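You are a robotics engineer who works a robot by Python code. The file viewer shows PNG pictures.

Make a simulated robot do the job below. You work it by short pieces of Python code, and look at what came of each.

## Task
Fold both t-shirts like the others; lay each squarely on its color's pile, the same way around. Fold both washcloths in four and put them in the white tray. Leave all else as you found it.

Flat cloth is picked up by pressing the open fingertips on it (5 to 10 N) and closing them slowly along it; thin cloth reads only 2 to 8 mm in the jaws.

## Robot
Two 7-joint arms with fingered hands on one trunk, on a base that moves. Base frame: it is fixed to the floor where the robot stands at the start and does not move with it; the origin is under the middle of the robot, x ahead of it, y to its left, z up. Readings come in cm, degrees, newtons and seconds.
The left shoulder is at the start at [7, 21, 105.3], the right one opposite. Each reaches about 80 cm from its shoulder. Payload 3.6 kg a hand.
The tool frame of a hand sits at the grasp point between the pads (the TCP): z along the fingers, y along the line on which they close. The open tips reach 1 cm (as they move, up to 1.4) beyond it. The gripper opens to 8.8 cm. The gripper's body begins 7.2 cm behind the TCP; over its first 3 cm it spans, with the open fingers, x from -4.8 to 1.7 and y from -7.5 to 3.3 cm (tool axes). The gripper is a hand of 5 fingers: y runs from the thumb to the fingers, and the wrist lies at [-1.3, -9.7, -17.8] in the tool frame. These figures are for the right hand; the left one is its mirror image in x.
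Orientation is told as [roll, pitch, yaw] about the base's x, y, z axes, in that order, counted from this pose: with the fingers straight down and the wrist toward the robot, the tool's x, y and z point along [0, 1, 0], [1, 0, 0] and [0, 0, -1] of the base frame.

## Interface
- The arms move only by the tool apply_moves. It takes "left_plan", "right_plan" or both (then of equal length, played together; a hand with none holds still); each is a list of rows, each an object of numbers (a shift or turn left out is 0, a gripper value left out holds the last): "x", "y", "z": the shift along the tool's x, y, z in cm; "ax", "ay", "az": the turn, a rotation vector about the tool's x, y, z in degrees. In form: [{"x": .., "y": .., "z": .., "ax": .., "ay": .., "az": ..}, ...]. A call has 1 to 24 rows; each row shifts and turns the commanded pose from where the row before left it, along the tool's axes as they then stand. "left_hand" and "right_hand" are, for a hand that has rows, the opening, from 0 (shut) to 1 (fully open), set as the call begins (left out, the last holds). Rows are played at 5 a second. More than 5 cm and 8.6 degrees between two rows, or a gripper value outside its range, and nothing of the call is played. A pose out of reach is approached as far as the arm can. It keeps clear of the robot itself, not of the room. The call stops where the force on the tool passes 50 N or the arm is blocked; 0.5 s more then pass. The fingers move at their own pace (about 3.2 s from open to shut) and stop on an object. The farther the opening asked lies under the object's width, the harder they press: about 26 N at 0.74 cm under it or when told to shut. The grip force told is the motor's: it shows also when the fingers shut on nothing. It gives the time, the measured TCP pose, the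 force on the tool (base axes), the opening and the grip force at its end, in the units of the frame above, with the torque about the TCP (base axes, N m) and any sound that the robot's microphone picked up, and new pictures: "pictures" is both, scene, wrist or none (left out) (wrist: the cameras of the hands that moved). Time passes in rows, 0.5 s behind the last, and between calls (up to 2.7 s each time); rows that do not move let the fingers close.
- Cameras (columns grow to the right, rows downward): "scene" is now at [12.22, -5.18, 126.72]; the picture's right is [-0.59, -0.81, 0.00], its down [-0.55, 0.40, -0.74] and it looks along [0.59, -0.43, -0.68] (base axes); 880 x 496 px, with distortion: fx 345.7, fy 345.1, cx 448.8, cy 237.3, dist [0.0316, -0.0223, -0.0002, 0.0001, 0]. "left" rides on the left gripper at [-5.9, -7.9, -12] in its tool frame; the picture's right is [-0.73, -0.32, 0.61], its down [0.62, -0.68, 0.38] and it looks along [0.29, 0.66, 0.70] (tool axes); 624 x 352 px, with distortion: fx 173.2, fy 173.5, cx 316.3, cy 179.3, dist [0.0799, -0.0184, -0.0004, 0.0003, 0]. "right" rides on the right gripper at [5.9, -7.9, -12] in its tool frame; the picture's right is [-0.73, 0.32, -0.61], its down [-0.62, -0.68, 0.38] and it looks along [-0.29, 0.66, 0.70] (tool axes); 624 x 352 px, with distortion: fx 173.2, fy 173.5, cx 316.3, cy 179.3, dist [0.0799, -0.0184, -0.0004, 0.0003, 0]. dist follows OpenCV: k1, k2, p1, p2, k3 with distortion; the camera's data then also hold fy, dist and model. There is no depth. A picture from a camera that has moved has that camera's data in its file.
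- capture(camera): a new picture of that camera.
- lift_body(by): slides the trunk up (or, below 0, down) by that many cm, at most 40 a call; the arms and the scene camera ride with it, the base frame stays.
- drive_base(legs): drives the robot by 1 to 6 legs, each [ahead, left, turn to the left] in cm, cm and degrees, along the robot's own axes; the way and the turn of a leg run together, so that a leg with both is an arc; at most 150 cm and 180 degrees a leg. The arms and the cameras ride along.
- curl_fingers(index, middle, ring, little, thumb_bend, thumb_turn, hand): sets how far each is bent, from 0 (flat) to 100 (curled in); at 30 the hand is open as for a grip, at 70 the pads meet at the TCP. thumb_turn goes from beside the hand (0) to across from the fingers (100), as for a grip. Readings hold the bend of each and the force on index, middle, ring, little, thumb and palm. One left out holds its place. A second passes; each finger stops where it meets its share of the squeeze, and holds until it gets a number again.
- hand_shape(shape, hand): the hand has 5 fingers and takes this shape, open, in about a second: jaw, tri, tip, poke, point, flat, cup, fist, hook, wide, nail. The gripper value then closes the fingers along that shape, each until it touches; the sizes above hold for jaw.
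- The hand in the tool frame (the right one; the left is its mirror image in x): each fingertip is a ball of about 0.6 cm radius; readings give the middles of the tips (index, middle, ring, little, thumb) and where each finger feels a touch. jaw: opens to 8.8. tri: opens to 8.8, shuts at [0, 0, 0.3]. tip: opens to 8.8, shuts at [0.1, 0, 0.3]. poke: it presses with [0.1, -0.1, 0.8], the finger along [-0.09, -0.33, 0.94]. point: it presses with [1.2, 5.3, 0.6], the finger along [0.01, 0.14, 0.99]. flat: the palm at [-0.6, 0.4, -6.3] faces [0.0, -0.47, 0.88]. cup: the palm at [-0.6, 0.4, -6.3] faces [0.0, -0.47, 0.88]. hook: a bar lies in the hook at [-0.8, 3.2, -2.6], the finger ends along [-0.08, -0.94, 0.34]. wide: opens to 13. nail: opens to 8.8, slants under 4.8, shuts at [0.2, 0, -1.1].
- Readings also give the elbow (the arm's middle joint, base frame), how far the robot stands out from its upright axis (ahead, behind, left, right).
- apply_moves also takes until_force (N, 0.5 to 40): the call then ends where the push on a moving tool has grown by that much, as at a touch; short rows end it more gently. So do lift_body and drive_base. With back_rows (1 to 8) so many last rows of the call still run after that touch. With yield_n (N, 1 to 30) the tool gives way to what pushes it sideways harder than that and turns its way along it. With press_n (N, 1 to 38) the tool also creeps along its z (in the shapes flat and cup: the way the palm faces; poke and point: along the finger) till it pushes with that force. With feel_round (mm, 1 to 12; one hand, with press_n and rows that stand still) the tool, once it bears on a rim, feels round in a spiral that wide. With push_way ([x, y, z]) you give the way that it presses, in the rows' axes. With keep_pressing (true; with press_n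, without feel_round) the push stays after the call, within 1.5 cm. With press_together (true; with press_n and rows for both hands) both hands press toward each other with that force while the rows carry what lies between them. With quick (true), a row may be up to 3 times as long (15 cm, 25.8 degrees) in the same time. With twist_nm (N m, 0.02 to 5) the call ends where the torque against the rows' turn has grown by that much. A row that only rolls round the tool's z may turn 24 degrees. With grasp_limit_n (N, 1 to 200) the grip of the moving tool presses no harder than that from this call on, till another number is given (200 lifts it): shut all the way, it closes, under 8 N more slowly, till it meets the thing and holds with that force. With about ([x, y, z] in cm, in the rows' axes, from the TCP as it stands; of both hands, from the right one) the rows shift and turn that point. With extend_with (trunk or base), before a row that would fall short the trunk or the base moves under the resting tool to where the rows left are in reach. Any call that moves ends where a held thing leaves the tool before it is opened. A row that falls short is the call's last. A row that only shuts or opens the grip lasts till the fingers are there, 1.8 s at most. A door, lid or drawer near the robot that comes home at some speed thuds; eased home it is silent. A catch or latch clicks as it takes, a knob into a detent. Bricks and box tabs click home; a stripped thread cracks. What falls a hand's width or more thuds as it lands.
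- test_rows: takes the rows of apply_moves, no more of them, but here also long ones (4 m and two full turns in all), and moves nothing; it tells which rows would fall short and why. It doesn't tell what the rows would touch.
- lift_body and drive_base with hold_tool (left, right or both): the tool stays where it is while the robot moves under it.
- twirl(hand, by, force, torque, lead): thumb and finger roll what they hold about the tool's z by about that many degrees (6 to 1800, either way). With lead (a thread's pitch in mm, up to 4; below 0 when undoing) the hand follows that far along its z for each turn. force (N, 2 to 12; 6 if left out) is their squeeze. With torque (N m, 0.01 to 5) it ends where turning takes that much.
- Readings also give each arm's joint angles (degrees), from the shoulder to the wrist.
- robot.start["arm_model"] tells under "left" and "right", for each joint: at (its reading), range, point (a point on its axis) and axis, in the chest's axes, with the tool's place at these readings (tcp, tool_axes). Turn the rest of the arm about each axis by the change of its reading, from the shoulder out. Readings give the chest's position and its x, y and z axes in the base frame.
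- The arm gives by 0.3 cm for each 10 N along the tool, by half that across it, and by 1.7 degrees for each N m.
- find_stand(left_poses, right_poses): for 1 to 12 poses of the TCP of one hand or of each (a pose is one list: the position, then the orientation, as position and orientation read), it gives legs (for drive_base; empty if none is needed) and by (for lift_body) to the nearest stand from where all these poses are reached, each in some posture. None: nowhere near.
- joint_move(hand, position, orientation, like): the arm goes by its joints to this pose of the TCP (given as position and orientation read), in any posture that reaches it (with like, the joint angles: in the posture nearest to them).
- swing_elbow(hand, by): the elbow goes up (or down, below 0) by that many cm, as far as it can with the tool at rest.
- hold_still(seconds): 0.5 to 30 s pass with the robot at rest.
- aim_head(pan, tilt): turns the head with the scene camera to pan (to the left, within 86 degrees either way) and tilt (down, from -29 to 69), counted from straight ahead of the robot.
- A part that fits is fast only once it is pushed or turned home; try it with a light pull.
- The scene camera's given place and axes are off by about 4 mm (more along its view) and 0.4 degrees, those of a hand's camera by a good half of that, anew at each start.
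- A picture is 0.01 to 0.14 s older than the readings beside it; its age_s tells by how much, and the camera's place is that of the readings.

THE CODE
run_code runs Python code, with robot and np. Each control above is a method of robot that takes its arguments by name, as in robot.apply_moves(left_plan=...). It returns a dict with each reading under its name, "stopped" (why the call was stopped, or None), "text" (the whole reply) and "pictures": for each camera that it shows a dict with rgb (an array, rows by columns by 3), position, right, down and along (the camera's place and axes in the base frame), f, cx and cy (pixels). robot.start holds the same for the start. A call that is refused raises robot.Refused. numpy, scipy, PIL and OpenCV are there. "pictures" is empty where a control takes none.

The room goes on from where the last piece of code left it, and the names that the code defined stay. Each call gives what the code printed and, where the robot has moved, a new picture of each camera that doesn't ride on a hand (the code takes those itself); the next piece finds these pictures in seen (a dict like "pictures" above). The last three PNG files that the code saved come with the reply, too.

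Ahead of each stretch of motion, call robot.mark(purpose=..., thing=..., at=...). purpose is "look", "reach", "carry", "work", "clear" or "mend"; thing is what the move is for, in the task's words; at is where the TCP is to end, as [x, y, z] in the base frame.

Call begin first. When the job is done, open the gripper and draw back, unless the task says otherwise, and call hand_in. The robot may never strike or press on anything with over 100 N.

Request:
begin()

```text
The code runs in /workdir/runs/start0.
clock: 0.0
left_position: [46.14, 10.66, 100.72]
left_orientation: [0.1, 0.1, -0.1]
left_contact_force: [0.0, 0.0, 0.0]
left_torque: [0.0, 0.0, 0.0]
left_opening: 8.78
left_finger_force: 0.0
left_shape: jaw
left_bend: [30.0, 30.0, 30.0, 30.0, 30.0, 97.0]
left_finger forces: [0.0, 0.0, 0.0, 0.0, 0.0, 0.1]
left_fingertips: [[-0.45, 4.92, 0.2], [0.89, 5.05, 0.3], [2.24, 5.03, 0.02], [3.61, 4.76, -1.62], [0.02, -5.06, 0.1]]
left_joint angles: [138.3, 39.5, -116.9, 123.7, 86.5, -68.9, 82.7]
left_elbow: [24.8, 38.5, 123.3]
right_position: [41.59, -30.52, 94.68]
right_orientation: [0.0, 0.1, 0.1]
right_contact_force: [0.0, 0.0, 0.0]
right_torque: [0.0, 0.0, 0.0]
right_opening: 8.77
right_finger_force: 0.1
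right_shape: jaw
right_bend: [30.0, 30.0, 30.0, 30.0, 30.0, 97.0]
right_finger forces: [0.0, 0.0, 0.0, 0.0, 0.1, 0.0]
right_fingertips: [[0.53, 4.91, 0.12], [-0.94, 5.01, 0.38], [-2.29, 5.01, 0.02], [-3.58, 4.78, -1.62], [-0.01, -4.98, 0.13]]
right_joint angles: [141.7, 86.9, -126.1, 135.9, 74.8, -74.7, 50.7]
right_elbow: [10.8, -51.5, 107.4]
trunk travel left (down, up): [-58.9, 35.1]
robot x, y, heading: [0.25, 0.06, -0.3]
stands out: [53.0, 27.0, 46.0, 58.0]
chest position: [0.21, -0.08, 105.27]
chest axes: [[1.0, 0.0, -0.002], [0.0, 1.0, 0.0008], [0.002, -0.0008, 1.0]]
head pan, tilt: [-36.1, 42.5]
at 0 s; pictures: scene
```

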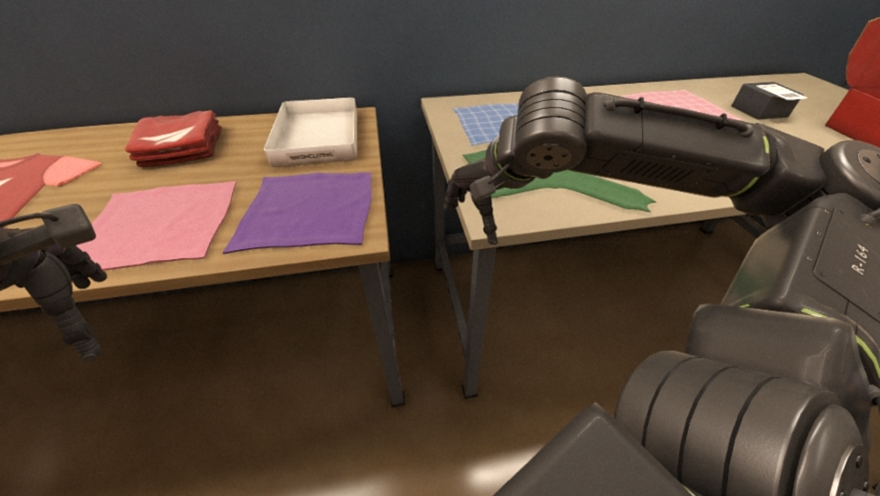

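```python
import numpy as np, cv2, pickle
from PIL import Image
print(robot.start.keys())
print({k:(v if k!='rgb' else v.shape) for k,v in robot.start['pictures']['scene'].items()})
print(robot.start['arm_model'])
P0=robot.start['pictures']['scene']
robot.mark(purpose="look", thing="table with t-shirts", at=[46,10,100])
r=robot.aim_head(pan=10,tilt=38)
print(r['text'])
P1=r['pictures']['scene']
```

```text
dict_keys(['stopped', 'text', 'clock', 'left_position', 'left_orientation', 'left_contact_force', 'left_torque', 'left_opening', 'left_finger_force', 'left_shape', 'left_bend', 'left_finger forces', 'left_fingertips', 'left_joint angles', 'left_elbow', 'right_position', 'right_orientation', 'right_contact_force', 'right_torque', 'right_opening', 'right_finger_force', 'right_shape', 'right_bend', 'right_finger forces', 'right_fingertips', 'right_joint angles', 'right_elbow', 'trunk travel left (down, up)', 'robot x, y, heading', 'stands out', 'chest position', 'chest axes', 'head pan, tilt', 'pictures', 'arm_model'])
{'position': array([ 12.22,  -5.18, 126.72]), 'right': array([-5.892e-01, -8.080e-01,  6.000e-04]), 'down': array([-0.547 ,  0.3983, -0.7363]), 'along': array([ 0.5947, -0.4341, -0.6766]), 'f': 345.7, 'cx': 448.8, 'cy': 237.3, 'fy': 345.1, 'dist': array([ 0.0316, -0.0223, -0.0002,  0.0001,  0.    ]), 'model': 'radial', 'age_s': 0.03, 'rgb': (496, 880, 3)}
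{'left': {'at': [138.32, 39.48, -116.86, 123.68, 86.46, -68.88, 82.75], 'range': [[-66.0, 170.0], [-23.0, 147.0], [-147.0, 147.0], [2.0, 144.0], [-164.0, 164.0], [-81.0, 81.0], [-172.0, 172.0]], 'point': [[6.79, 14.32, 0.02], [6.79, 21.11, 0.01], [11.5, 26.96, 5.32], [24.58, 38.62, 18.08], [29.87, 30.42, 17.67], [36.01, 12.09, 13.39], [39.33, 12.08, 9.01]], 'axis': [[0.0, -1.0, 0.0008], [-0.7482, 0.0005, 0.6635], [-0.5121, -0.6362, -0.577], [0.477, 0.3481, -0.8071], [-0.3104, 0.9258, 0.2158], [-0.7913, -0.1258, -0.5984], [-0.6033, 0.0011, 0.7975]], 'slides': [False, False, False, False, False, False, False], 'tcp': [45.73, 10.81, -4.37], 'tool_axes': [[0.001, 1.0, -0.0006], [1.0, -0.001, 0.0018], [0.0018, -0.0006, -1.0]]}, 'right': {'at': [141.73, 86.91, -126.08, 135.88, 74.85, -74.72, 50.68], 'range': [[-66.0, 170.0], [-23.0, 147.0], [-147.0, 147.0], [2.0, 144.0], [-164.0, 164.0], [-81.0, 81.0], [-172.0, 172.0]], 'point': [[6.79, -14.16, 0.04], [6.79, -20.95, 0.04], [7.1, -30.14, 0.44], [10.61, -51.45, 2.16], [18.7, -46.42, 4.28], [31.49, -31.62, 7.4], [34.81, -31.63, 3.01]], 'axis': [[0.0, -1.0, 0.0008], [0.7863, -0.0005, -0.6178], [0.0333, -0.9985, 0.0431], [-0.2723, 0.0325, 0.9617], [0.6456, 0.7473, 0.1576], [0.6175, -0.6321, 0.468], [0.6036, -0.0006, -0.7973]], 'slides': [False, False, False, False, False, False, False], 'tcp': [41.21, -30.38, -10.37], 'tool_axes': [[-0.0011, 1.0, -0.0016], [1.0, 0.0011, 0.0022], [0.0022, -0.0016, -1.0]]}}
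clock: 1.5
left_position: [46.1, 10.68, 100.71]
left_orientation: [0.1, 0.2, -0.1]
left_contact_force: [-0.2, -0.1, 0.1]
left_torque: [0.01, -0.01, 0.01]
left_opening: 8.78
left_finger_force: 0.0
left_shape: jaw
left_bend: [30.0, 30.0, 30.0, 30.0, 30.0, 97.0]
left_finger forces: [0.0, 0.0, 0.0, 0.0, 0.0, 0.0]
left_fingertips: [[-0.45, 4.92, 0.2], [0.89, 5.05, 0.3], [2.24, 5.03, 0.02], [3.61, 4.76, -1.62], [0.02, -5.06, 0.1]]
left_joint angles: [138.3, 39.5, -116.8, 123.7, 86.5, -68.9, 82.7]
left_elbow: [24.8, 38.5, 123.3]
right_position: [41.61, -30.53, 94.7]
right_orientation: [0.0, 0.2, 0.1]
right_contact_force: [-0.2, -0.1, 0.2]
right_torque: [0.01, -0.02, 0.01]
right_opening: 8.77
right_finger_force: 0.1
right_shape: jaw
right_bend: [30.0, 30.0, 30.0, 30.0, 30.0, 97.0]
right_finger forces: [0.1, 0.0, 0.0, 0.0, 0.1, 0.0]
right_fingertips: [[0.53, 4.91, 0.12], [-0.94, 5.01, 0.38], [-2.29, 5.01, 0.02], [-3.58, 4.78, -1.62], [-0.01, -4.98, 0.13]]
right_joint angles: [141.7, 86.9, -126.1, 135.8, 75.0, -74.7, 50.6]
right_elbow: [10.8, -51.5, 107.4]
trunk travel left (down, up): [-58.9, 35.1]
robot x, y, heading: [0.25, 0.06, -0.3]
stands out: [52.0, 27.0, 46.0, 58.0]
chest position: [0.21, -0.08, 105.27]
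chest axes: [[1.0, 0.0, -0.002], [0.0, 1.0, 0.0007], [0.002, -0.0007, 1.0]]
head pan, tilt: [9.9, 38.1]
at 2 s; pictures: scene
```

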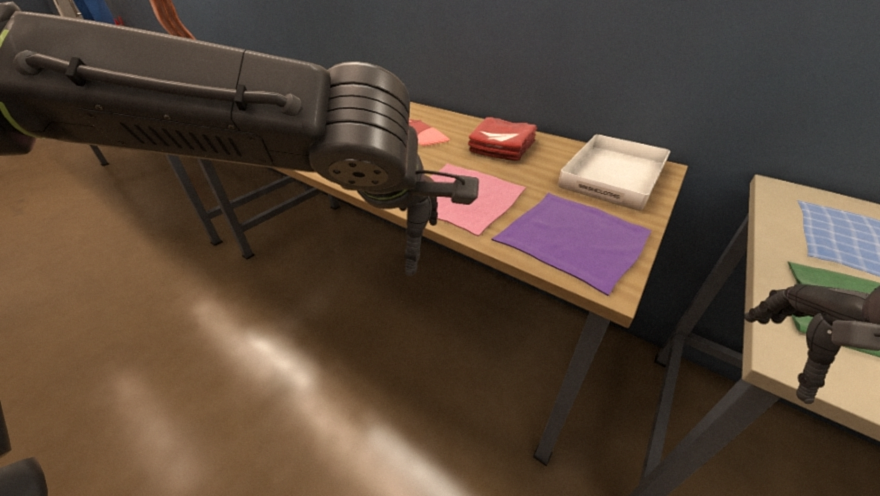

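```python
def KD(P):
    K=np.array([[P['f'],0,P['cx']],[0,P.get('fy',P['f']),P['cy']],[0,0,1.]])
    return K,np.array(P['dist'],float)
def ray(P,u,v):
    K,D=KD(P)
    p=cv2.undistortPoints(np.array([[[u,v]]],float),K,D)[0,0]
    d=p[0]*np.array(P['right'])+p[1]*np.array(P['down'])+np.array(P['along'])
    return np.array(P['position'],float),d/np.linalg.norm(d)
def onz(P,u,v,z):
    o,d=ray(P,u,v); return o+d*(z-o[2])/d[2]
def proj(P,X):
    X=np.atleast_2d(np.array(X,float))-np.array(P['position'])
    R=np.array([P['right'],P['down'],P['along']])
    c=X@R.T
    K,D=KD(P)
    x=c[:,0]/c[:,2];y=c[:,1]/c[:,2]
    r2=x*x+y*y
    f=1+D[0]*r2+D[1]*r2*r2
    xd=x*f+2*D[2]*x*y+D[3]*(r2+2*x*x); yd=y*f+D[2]*(r2+2*y*y)+2*D[3]*x*y
    out=np.stack([K[0,0]*xd+K[0,2],K[1,1]*yd+K[1,2]],1)
    out[(c[:,2]<=0)|(r2>4.6)]=-1e4
    return out
def tri(obs):
    A=np.zeros((3,3));b=np.zeros(3)
    for P,u,v in obs:
        o,d=ray(P,u,v);M=np.eye(3)-np.outer(d,d);A+=M;b+=M@o
    return np.linalg.solve(A,b)
def save(P,name,s=1,box=None):
    a=P['rgb'] if isinstance(P,dict) else P
    im=Image.fromarray(np.asarray(a,np.uint8))
    if box: im=im.crop(box)
    if s!=1: im=im.resize((int(im.width*s),int(im.height*s)),Image.BICUBIC)
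    im.save(name)
print('leg foot',onz(P0,398,404,0),onz(P1,542,462,0))
for z in (70,74,78,82):
    print(z,onz(P0,389,254,z),onz(P0,376,107,z),onz(P0,0,303,z),'|',onz(P1,632,318,z),onz(P1,687,165,z))
cl=robot.capture('left'); cr=robot.capture('right')
print(cl.keys())
L0=cl['pictures']['left'];R0=cr['pictures']['right']
save(L0,'l.png',2);save(R0,'r.png',2);save(P0,'s.png',2)
```

```text
leg foot [ 63.65765384 -20.54175706   0.        ] [ 62.44239439 -20.6438702    0.        ]
70 [ 65.57748345 -27.09383337  70.        ] [143.12590338 -63.91585662  70.        ] [99.73739633 43.76118423 70.        ] | [ 65.88530096 -27.68977835  70.        ] [142.24107966 -63.27905076  70.        ]
74 [ 61.81461438 -25.54842905  74.        ] [133.89417535 -59.77369466  74.        ] [93.5655066 40.3097608 74.       ] | [ 62.27225318 -25.66053569  74.        ] [133.30892503 -58.77058327  74.        ]
78 [ 58.05174531 -24.00302472  78.        ] [124.66244733 -55.6315327   78.        ] [87.39361688 36.85833737 78.        ] | [ 58.65920539 -23.63129304  78.        ] [124.37677041 -54.26211578  78.        ]
82 [ 54.28887623 -22.45762039  82.        ] [115.43071931 -51.48937073  82.        ] [81.22172715 33.40691394 82.        ] | [ 55.04615761 -21.60205038  82.        ] [115.44461578 -49.7536483   82.        ]
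Traceback (most recent call last):
  File "code2", line 38, in <module>
    cl=robot.capture('left'); cr=robot.capture('right')
TypeError: Robot.__getattr__.<locals>.call() takes 0 positional arguments but 1 was given
at 2 s; pictures: none, as the robot has not moved
```

```python
cl=robot.capture(camera='left'); cr=robot.capture(camera='right')
print(cl.keys())
L0=cl['pictures']['left'];R0=cr['pictures']['right']
save(L0,'l.png',2);save(R0,'r.png',2);save(P0,'s.png',2)
```

```text
dict_keys(['stopped', 'text', 'taken', 'pictures'])
at 2 s; pictures: l.png, r.png, s.png
```

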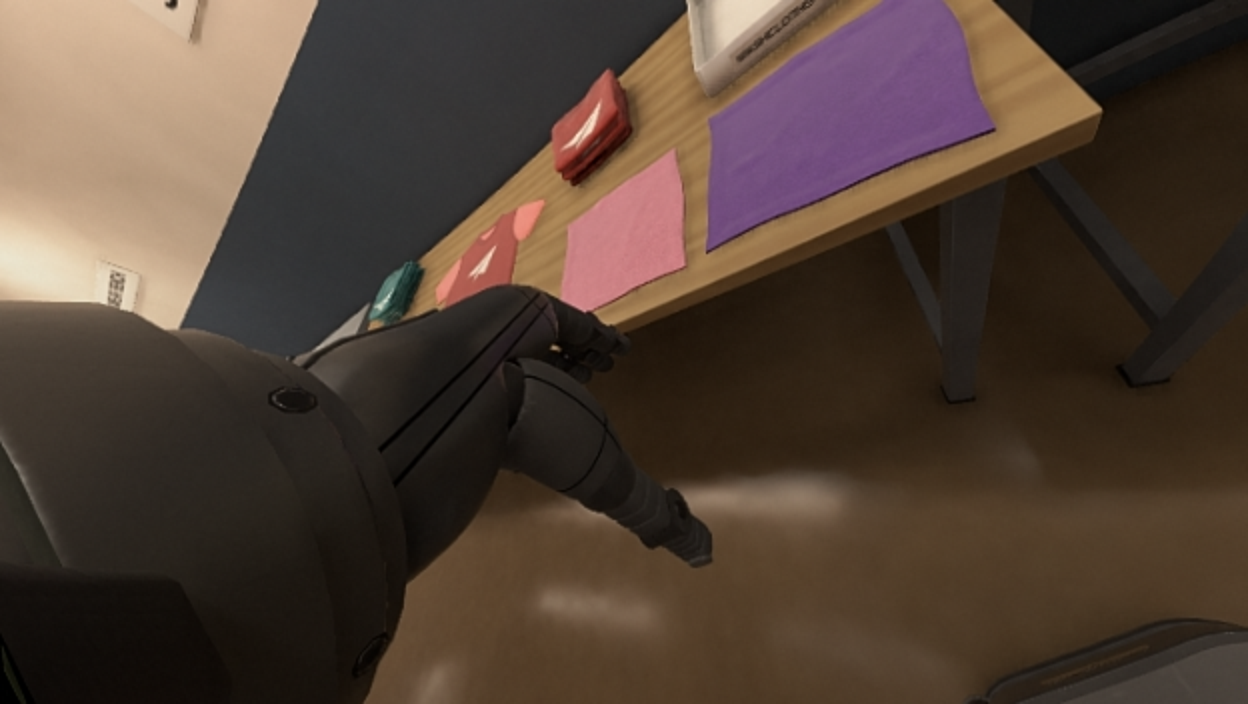

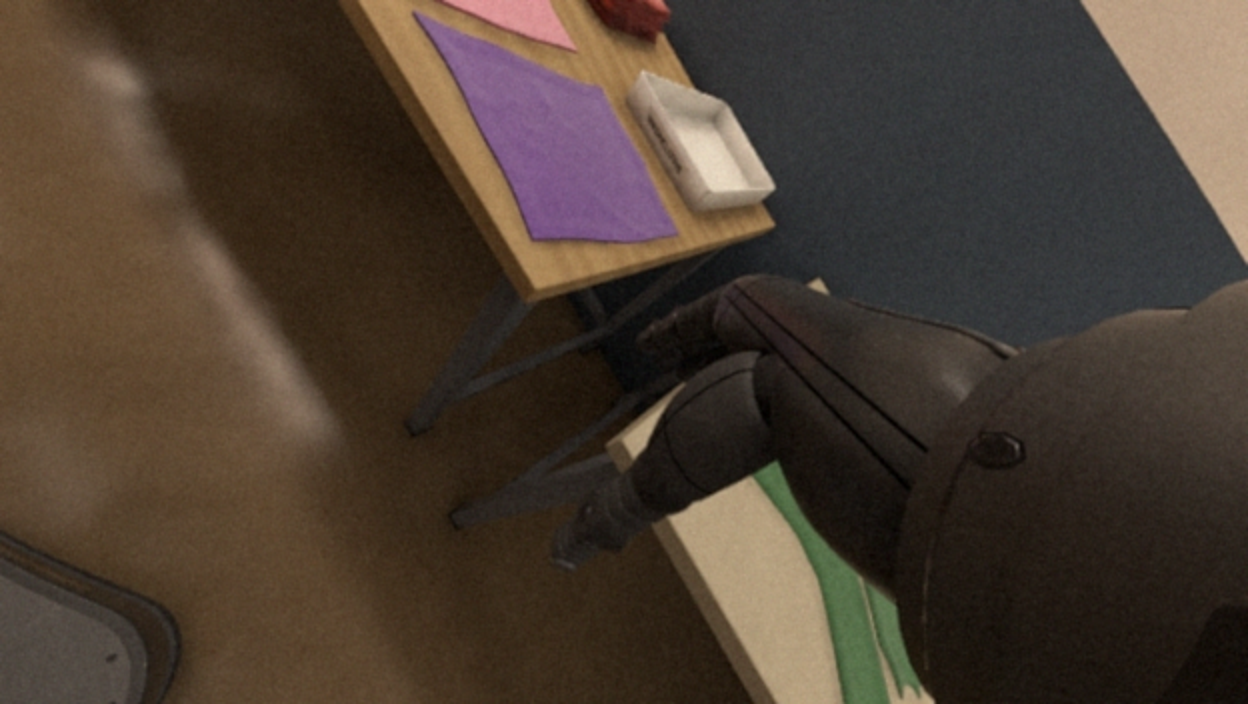

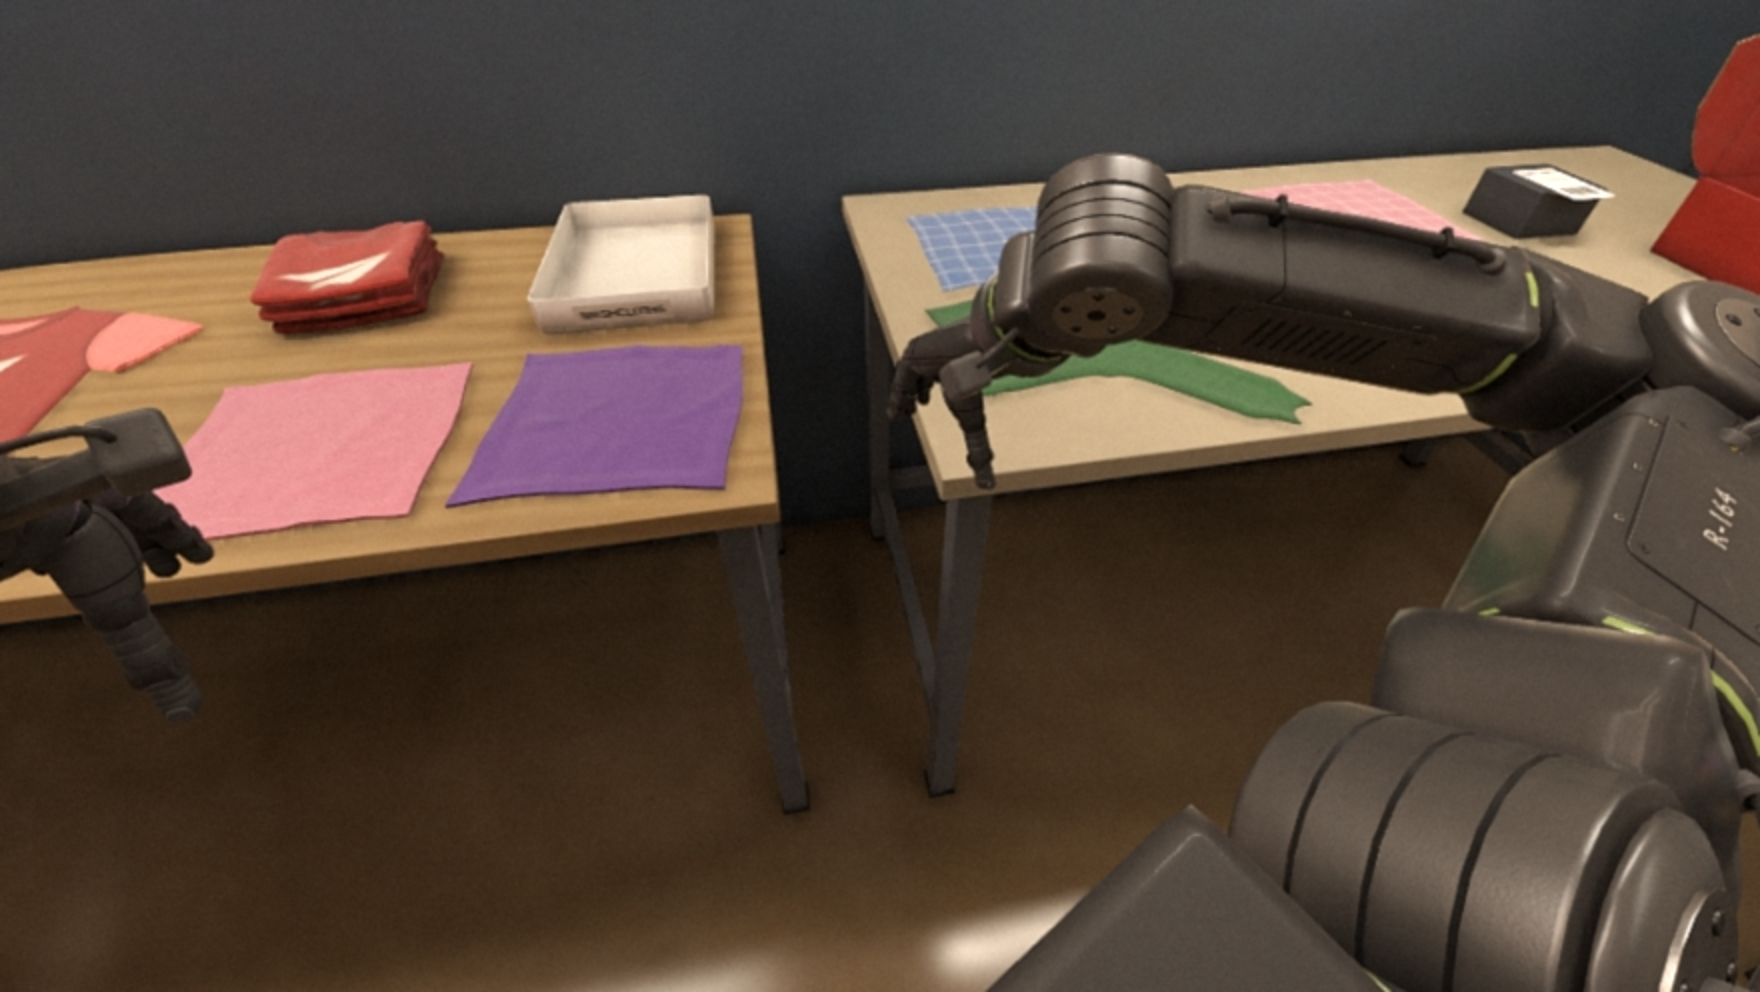

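```python
obs={'tablecorner':[(P0,778/2,504/2),(P1,632,318),(L0,1102/2,108/2),(R0,532/2,291/2)],
'purNL':[(P0,447/2,504/2),(P1,493,239),(L0,707/2,250/2),(R0,414/2,13/2)],
'purNR':[(P0,724/2,487/2),(P1,610,293),(L0,996/2,129/2),(R0,532/2,239/2)],
'purFR':[(P0,742/2,346/2),(P1,651,230),(R0,677/2,234/2)],
'purFL':[(P0,528/2,354/2),(P1,548,194),(L0,709/2,119/2),(R0,601/2,86/2)],
'pinkFR':[(P0,471/2,363/2),(P1,525,187),(L0,675/2,149/2),(R0,577/2,51/2)],
'pinkNR':[(P0,409/2,514/2),(P1,479,235),(L0,685/2,266/2)],
'tabFR':[(P0,751/2,214/2),(P1,687,165),(R0,774/2,225/2)]}
for k,o in obs.items():
    X=tri(o); print(k,X.round(1),[ (proj(P,X)[0]-[u,v]).round(1) for P,u,v in o])
```

```text
tablecorner [ 57.2 -23.3  79.6] [array([-2.1,  0.1]), array([3. , 0.3]), array([-0.5,  1.9]), array([0.4, 0.1])]
purNL [74.2  2.  80.6] [array([-2.3,  1. ]), array([ 0.9, -1.2]), array([ 0.7, -0.4]), array([-0.3,  1.3])]
purNR [ 61.5 -20.   80.4] [array([-1.5,  0.1]), array([1.1, 1.1]), array([-0.4, -1.5]), array([-0.5,  0.7])]
purFR [ 83.8 -33.1  80.3] [array([-1.5, -0.3]), array([ 2.3, -0.7]), array([-1.2,  0.8])]
purFL [ 96.  -11.   80.8] [array([-1.8,  0.6]), array([ 1.9, -2.3]), array([ 0.5, -0.3]), array([-1.5,  1.4])]
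pinkFR [99.  -5.1 80.2] [array([-1.9,  0.3]), array([ 1.6, -1. ]), array([-0. , -0.7]), array([-1.3,  1.4])]
pinkNR [78.8  5.5 77.4] [array([-0.5,  1.4]), array([ 0.3, -0.1]), array([-0.1, -0.8])]
tabFR [120.1 -52.9  80.2] [array([-1.5, -0.2]), array([ 3.3, -0.7]), array([-1.3,  0.3])]
at 2 s; pictures: none, as the robot has not moved
```

```python
TH=np.radians(-25.5); O=np.array([56.5,-23.2,0.]); ZT=80.
def setframe():
    global RT
    RT=np.array([[np.cos(TH),-np.sin(TH),0],[np.sin(TH),np.cos(TH),0],[0,0,1]])
setframe()
def t2b(p): return np.array(p,float)@RT.T+O
def b2t(p): return (np.array(p,float)-O)@RT
from PIL import ImageDraw
def top(P,x0,x1,y0,y1,z=None,s=10,name=None,grid=5,pts=None):
    z=ZT if z is None else z
    W=int((y1-y0)*s);H=int((x1-x0)*s)
    yy,xx=np.meshgrid(y1-(np.arange(W)+.5)/s,x1-(np.arange(H)+.5)/s)
    X=t2b(np.stack([xx.ravel(),yy.ravel(),np.full(W*H,z)],1))
    uv=proj(P,X).reshape(H,W,2).astype(np.float32)
    im=cv2.remap(np.asarray(P['rgb'],np.uint8),uv[...,0],uv[...,1],cv2.INTER_CUBIC)
    if name:
        I=Image.fromarray(im);d=ImageDraw.Draw(I,'RGBA')
        if grid:
            for x in np.arange(np.ceil(x0/grid)*grid,x1,grid):
                d.line([(0,(x1-x)*s),(W,(x1-x)*s)],fill=(255,255,255,60));d.text((2,(x1-x)*s),'%d'%x,fill=(255,255,0,255))
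            for y in np.arange(np.ceil(y0/grid)*grid,y1,grid):
                d.line([((y1-y)*s,0),((y1-y)*s,H)],fill=(255,255,255,60));d.text(((y1-y)*s+2,2),'%d'%y,fill=(255,255,0,255))
        if pts is not None:
            for p in pts:
                u,v=(y1-p[1])*s,(x1-p[0])*s; d.ellipse([u-3,v-3,u+3,v+3],outline=(0,255,255,255))
        I.save(name)
    return im
top(L0,-20,80,-10,250,s=5,name='a.png',grid=10);top(P0,-20,80,-10,130,s=8,name='b.png',grid=10);
top(P1,-150,100,-50,300,z=0,s=3,name='c.png',grid=20);
print(b2t([0.25,0.06,0]))
```

```text
[-60.78411036  -3.22211548   0.        ]
at 2 s; pictures: a.png, b.png, c.png
```

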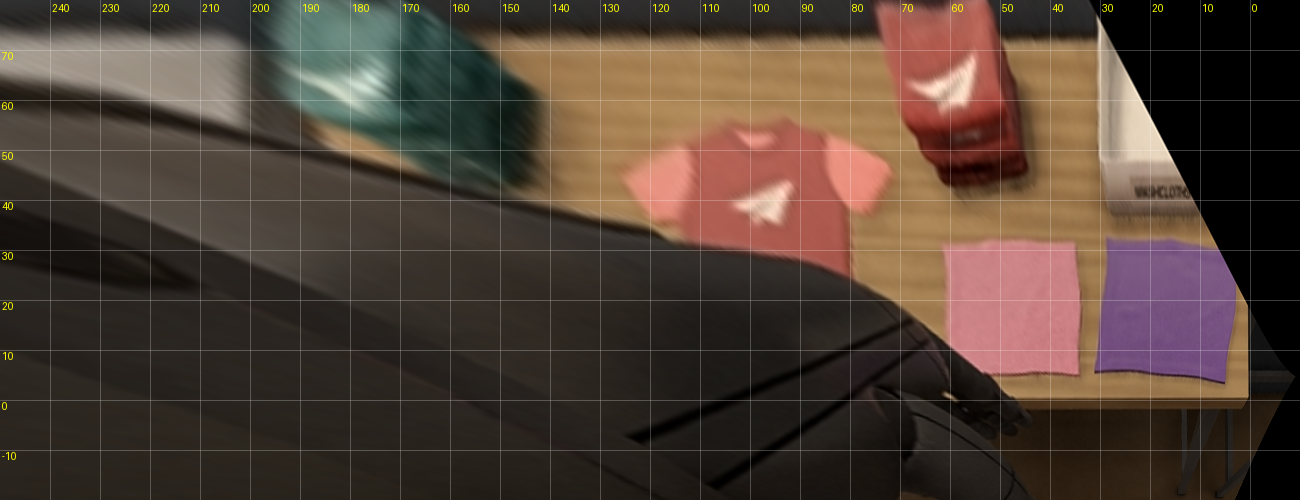

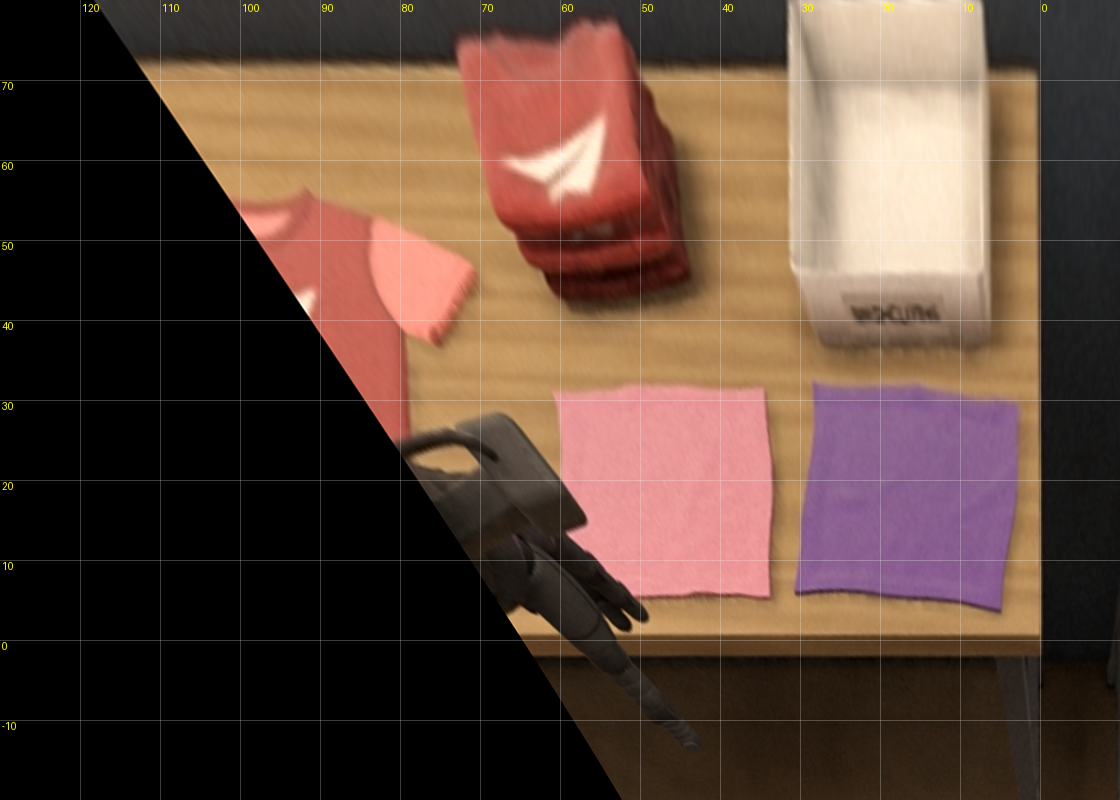

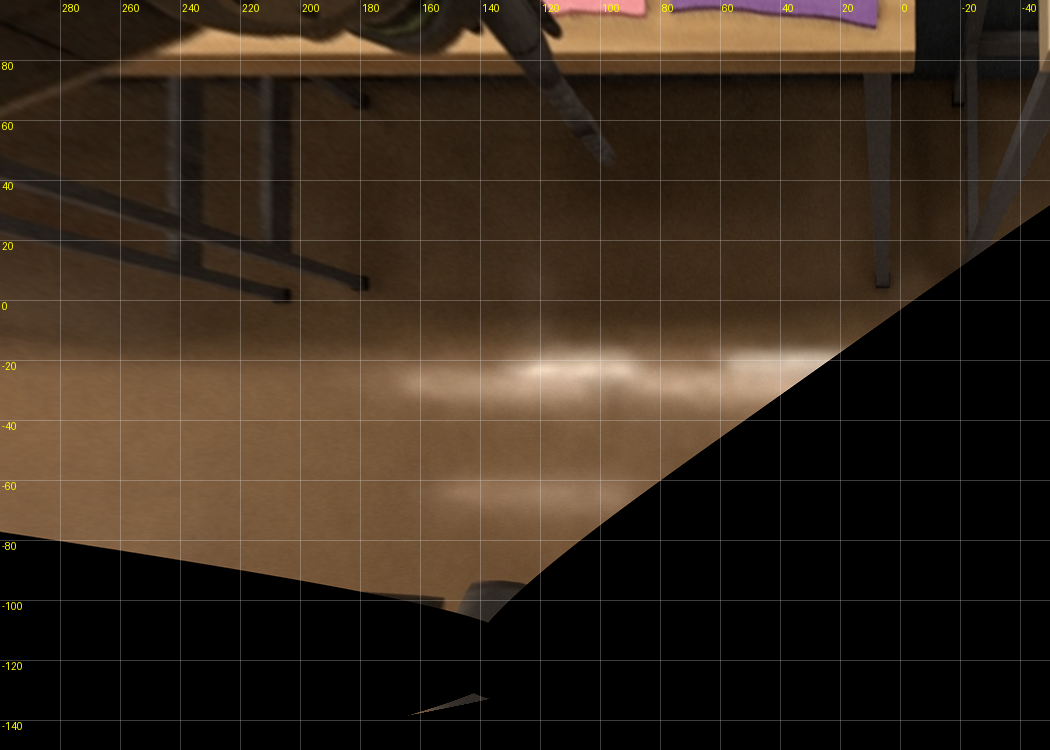

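```python
from scipy.spatial.transform import Rotation as Rot
from scipy.optimize import least_squares
AM=robot.start['arm_model']
R0T=np.array([[0,1,0],[1,0,0],[0,0,-1.]]).T
def rpy2R(o): return Rot.from_euler('xyz',o,degrees=True).as_matrix()@R0T
def R2rpy(R): return Rot.from_matrix(R@R0T.T).as_euler('xyz',degrees=True)
def rodr(a,t):
    K=np.array([[0,-a[2],a[1]],[a[2],0,-a[0]],[-a[1],a[0],0]]);return np.eye(3)+np.sin(t)*K+(1-np.cos(t))*K@K
def fk(h,q):
    m=AM[h];R=np.eye(3);t=np.zeros(3);pts=[]
    for i in range(7):
        a=np.array(m['axis'][i]);a=a/np.linalg.norm(a);p=np.array(m['point'][i])
        pts.append(R@p+t)
        Ri=rodr(a,np.radians(q[i]-m['at'][i]))
        t=R@(p-Ri@p)+t;R=R@Ri
    return R@np.array(m['tcp'])+t,R@np.array(m['tool_axes']).T,np.array(pts)
def ik(h,p,R,q0,w=0.02):
    rg=np.array(AM[h]['range']);mid=rg.mean(1);hw=(rg[:,1]-rg[:,0])/2
    def f(q):
        pp,RR,pts=fk(h,q)
        return np.concatenate([pp-p,30*Rot.from_matrix(RR@R.T).as_rotvec(),w*5*((q-mid)/hw)**3])
    s=least_squares(f,np.clip(q0,rg[:,0]+2.1,rg[:,1]-2.1),bounds=(rg[:,0]+2,rg[:,1]-2),max_nfev=60)
    return s.x,np.linalg.norm(s.fun[:6])
for h in ('left','right'):
    p,R,pts=fk(h,AM[h]['at']);print(np.linalg.norm(pts[3]-pts[1]),np.linalg.norm(pts[5]-pts[3]),R.T@(pts[5]-p))
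    print(fk(h,[0,0,0,2,0,0,0])[2].round(1))
import time;t=time.time()
for dz in (-25,-35,-45,-55):
  for x in (25,35,50,65,75):
    out=[]
    for yaw in (0,45,90):
        q,e=ik('right',np.array([x,-15,dz]),rpy2R([0,0,yaw]),np.array([60,50,-70,100,60,-30,30.]))
        out.append((round(e,1),q.round().astype(int).tolist()))
    print(dz,x,out)
print(time.time()-t)
```

```text
30.81572812704577 29.265712019358077 [  1.259624  -9.689312 -17.778264]
[[  6.8  14.3   0. ]
 [  6.8  21.1   0. ]
 [  6.8  21.1  -9.2]
 [  9.8  21.1 -30.7]
 [  7.2  21.1 -40.1]
 [  7.9  21.1 -59.9]
 [  8.1  21.1 -65.4]]
30.811309611894142 29.268770045903874 [ -1.25774  -9.68227 -17.7894 ]
[[  6.8 -14.2   0. ]
 [  6.8 -20.9   0. ]
 [  6.8 -21.   -9.2]
 [  9.8 -21.  -30.6]
 [  7.2 -21.  -40. ]
 [  7.9 -21.  -59.8]
 [  8.1 -21.  -65.3]]
-25 25 [(np.float64(11.9), [107, 20, -133, 142, 49, -79, 131]), (np.float64(9.3), [-4, 49, -9, 142, 62, -79, 0]), (np.float64(3.2), [14, 67, -28, 142, 90, -69, -35])]
-25 35 [(np.float64(4.1), [96, 50, -116, 142, 41, -79, 101]), (np.float64(1.3), [23, 62, -36, 142, 56, -69, 19]), (np.float64(0.0), [71, 69, -85, 130, 99, -54, -37])]
-25 50 [(np.float64(0.0), [97, 48, -113, 121, 46, -66, 87]), (np.float64(0.0), [75, 57, -85, 113, 71, -50, 14]), (np.float64(0.0), [81, 50, -90, 94, 114, -59, -56])]
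-25 65 [(np.float64(0.0), [87, 33, -99, 81, 57, -57, 60]), (np.float64(0.0), [78, 35, -82, 68, 90, -51, -16]), (np.float64(0.0), [86, 11, -111, 17, 148, -79, -92])]
-25 75 [(np.float64(0.0), [82, 11, -89, 31, 70, -50, 27]), (np.float64(2.2), [83, 7, -86, 11, 113, -55, -51]), (np.float64(8.2), [85, 8, -104, 11, 140, -74, -94])]
-35 25 [(np.float64(5.2), [-32, 22, -28, 142, -21, -74, 36]), (np.float64(3.5), [-27, 48, -16, 142, 34, -58, -2]), (np.float64(0.0), [30, 74, -70, 139, 70, -45, -33])]
-35 35 [(np.float64(0.0), [83, 48, -129, 140, 14, -79, 113]), (np.float64(0.0), [36, 67, -72, 135, 35, -48, 31]), (np.float64(0.0), [50, 64, -79, 121, 87, -48, -44])]
-35 50 [(np.float64(0.0), [72, 47, -102, 113, 30, -65, 85]), (np.float64(0.0), [55, 52, -77, 105, 60, -44, 10]), (np.float64(0.0), [65, 46, -84, 86, 107, -55, -64])]
-35 65 [(np.float64(0.0), [69, 30, -88, 72, 43, -53, 58]), (np.float64(0.0), [63, 29, -73, 58, 83, -46, -24]), (np.float64(1.6), [74, 9, -96, 11, 133, -74, -99])]
-35 75 [(np.float64(1.0), [71, 1, -70, 11, 57, -39, 16]), (np.float64(4.0), [72, 6, -72, 11, 102, -47, -55]), (np.float64(9.7), [76, 8, -97, 11, 134, -66, -98])]
-45 25 [(np.float64(0.0), [-18, 46, -51, 134, -23, -71, 70]), (np.float64(0.0), [1, 64, -65, 131, 3, -40, 38]), (np.float64(0.0), [16, 64, -68, 123, 65, -39, -44])]
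-45 35 [(np.float64(0.0), [9, 47, -61, 124, -6, -71, 72]), (np.float64(0.0), [19, 58, -67, 119, 26, -39, 25]), (np.float64(0.0), [34, 56, -73, 107, 83, -44, -55])]
-45 50 [(np.float64(0.0), [44, 41, -81, 98, 15, -59, 75]), (np.float64(0.0), [38, 44, -67, 91, 55, -38, -2]), (np.float64(0.0), [51, 37, -77, 70, 103, -54, -75])]
-45 65 [(np.float64(0.0), [52, 20, -71, 54, 31, -44, 48]), (np.float64(0.0), [54, 16, -58, 33, 82, -42, -47]), (np.float64(4.6), [65, 8, -94, 11, 133, -64, -104])]
-45 75 [(np.float64(4.3), [63, 1, -79, 11, 59, -27, 22]), (np.float64(7.1), [63, 6, -68, 11, 101, -37, -61]), (np.float64(12.4), [68, 8, -92, 11, 130, -58, -103])]
-55 25 [(np.float64(0.0), [-11, 42, -60, 111, -30, -58, 83]), (np.float64(0.0), [-1, 53, -65, 110, -4, -27, 38]), (np.float64(0.0), [9, 52, -66, 102, 71, -34, -62])]
-55 35 [(np.float64(0.0), [6, 39, -62, 103, -15, -56, 77]), (np.float64(0.0), [13, 47, -65, 99, 23, -27, 17]), (np.float64(0.0), [23, 44, -67, 86, 85, -41, -72])]
-55 50 [(np.float64(0.0), [26, 29, -64, 77, 3, -47, 65]), (np.float64(0.0), [31, 33, -65, 68, 62, -28, -20]), (np.float64(0.0), [44, 22, -72, 40, 107, -54, -97])]
-55 65 [(np.float64(1.2), [51, 1, -82, 11, 50, -18, 34]), (np.float64(3.8), [52, 6, -67, 11, 108, -32, -72]), (np.float64(8.8), [57, 8, -93, 11, 133, -54, -110])]
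-55 75 [(np.float64(9.1), [55, 1, -82, 11, 52, -18, 32]), (np.float64(11.4), [55, 5, -68, 11, 105, -29, -68]), (np.float64(16.2), [61, 7, -95, 11, 135, -49, -109])]
3.8129820823669434
at 2 s; pictures: none, as the robot has not moved
```

```python
ST={}
def upd(r):
    global LAST
    for k,v in r.items():
        if k not in('pictures',): ST[k]=v
    LAST=r
    return r
upd(r)
def base_t():
    x,y,h=ST['robot x, y, heading'];p=b2t([x,y,0]);return np.array([p[0],p[1],h-np.degrees(TH)])
def leg_to(X,Y,H=0,frm=None):
    x,y,h=base_t() if frm is None else frm
    h=np.radians(h);d=np.array([X-x,Y-y]);d=np.array([[np.cos(h),np.sin(h)],[-np.sin(h),np.cos(h)]])@d
    th=np.radians(H)-h
    if abs(th)>1e-4:
        M=np.array([[np.sin(th),-(1-np.cos(th))],[1-np.cos(th),np.sin(th)]])/th
        d=np.linalg.solve(M,d)
    return [float(d[0]),float(d[1]),float(np.degrees(th))]
def pose(h):
    return b2t(ST[h+'_position']),RT.T@rpy2R(ST[h+'_orientation'])
def Rt(o): return rpy2R(o)
def show(r=None):
    if r is not None: upd(r)
    print('t',ST['clock'],'stopped',ST['stopped'],'base',base_t().round(1),'chest z',ST['chest position'][2])
    for h in('left','right'):
        p,R=pose(h)
        print(' ',h,p.round(2),R2rpy(R).round(1),'F',(np.array(ST[h+'_contact_force'])@RT).round(1),'open',ST[h+'_opening'],'gf',ST[h+'_finger_force'],'ff',ST[h+'_finger forces'],'q',np.round(ST[h+'_joint angles']).astype(int).tolist())
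    extra=[l for l in ST['text'].split('\n') if l and not any(l.startswith(k) for k in ('clock','left_','right_','trunk travel','robot x','stands out','chest ','head pan'))]
    if extra: print('  ',extra)
robot.mark(purpose="reach", thing="red t-shirt", at=t2b([16,108,120]).tolist())
show(robot.lift_body(by=20))
lg=leg_to(-32,100);print(lg)
show(robot.drive_base(legs=[lg]))
r=robot.aim_head(pan=0,tilt=50);show(r)
```

```text
t 4.4 stopped None base [-60.8  -3.2  25.2] chest z 125.24
  left [-23.93  26.09 120.64] [ 0.1  0.2 25.4] F [ 0.2  0.3 -0.5] open 8.78 gf 0.1 ff [0.0, 0.0, 0.1, 0.0, 0.0, 0.0] q [138, 40, -117, 124, 86, -69, 83]
  right [-10.31 -13.   114.6 ] [ 0.   0.2 25.6] F [-0.1 -0.6 -0.5] open 8.77 gf 0.0 ff [0.0, 0.0, 0.0, 0.1, 0.0, 0.0] q [142, 87, -126, 136, 75, -75, 51]
[51.01832616500243, 95.22279237077527, -25.2]
t 10.1 stopped None base [-31.6  98.7   0.4] chest z 125.23
  left [ 14.41 109.42 120.78] [0.1 0.1 0.1] F [-0.  -0.2 -0.4] open 8.78 gf 0.2 ff [0.0, 0.1, 0.0, 0.0, 0.0, 0.1] q [138, 40, -117, 124, 87, -69, 83]
  right [ 10.    68.25 114.69] [0.1 0.1 0.2] F [-0.  -0.2  0. ] open 8.77 gf 0.0 ff [0.0, 0.0, 0.0, 0.1, 0.0, 0.0] q [142, 87, -126, 136, 75, -75, 51]
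t 11.2 stopped None base [-31.6  98.7   0.4] chest z 125.23
  left [ 14.47 109.5  120.73] [0.1 0.2 0.1] F [-0.4  0.3 -0.4] open 8.78 gf 0.0 ff [0.1, 0.0, 0.1, 0.1, 0.1, 0.1] q [138, 40, -117, 124, 87, -69, 83]
  right [ 10.07  68.32 114.68] [0.  0.2 0.2] F [-0.1 -0.3 -0.1] open 8.77 gf 0.1 ff [0.0, 0.0, 0.0, 0.0, 0.0, 0.0] q [142, 87, -126, 136, 75, -75, 51]
at 11 s; pictures: scene
```

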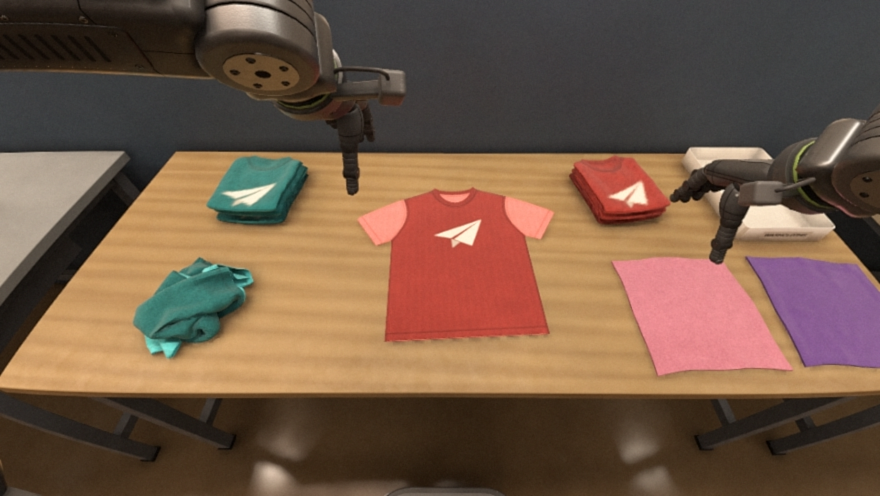

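```python
def avgcap(cam='scene',n=6):
    Ps=[robot.capture(camera=cam)['pictures'][cam] for i in range(n)]
    P=dict(Ps[0]);P['rgb']=np.mean([p['rgb'].astype(float) for p in Ps],0).round().astype(np.uint8);return P
S1=avgcap()
top(S1,-5,75,-5,190,s=8,name='a.png')
a=Image.fromarray(S1['rgb'])
I=Image.new('RGB',(1680,700))
I.paste(a.crop((195,140,315,240)).resize((840,700),Image.BICUBIC),(0,0));I.paste(a.crop((560,140,680,240)).resize((840,700),Image.BICUBIC),(840,0));I.save('b.png')
I=Image.new('RGB',(1840,850))
I.paste(a.crop((125,245,265,370)).resize((840,750),Image.BICUBIC),(0,0));I.paste(a.crop((355,180,555,350)).resize((1000,850),Image.BICUBIC),(840,0));I.save('c.png')
```

```text
at 11 s; pictures: a.png, b.png, c.png
```

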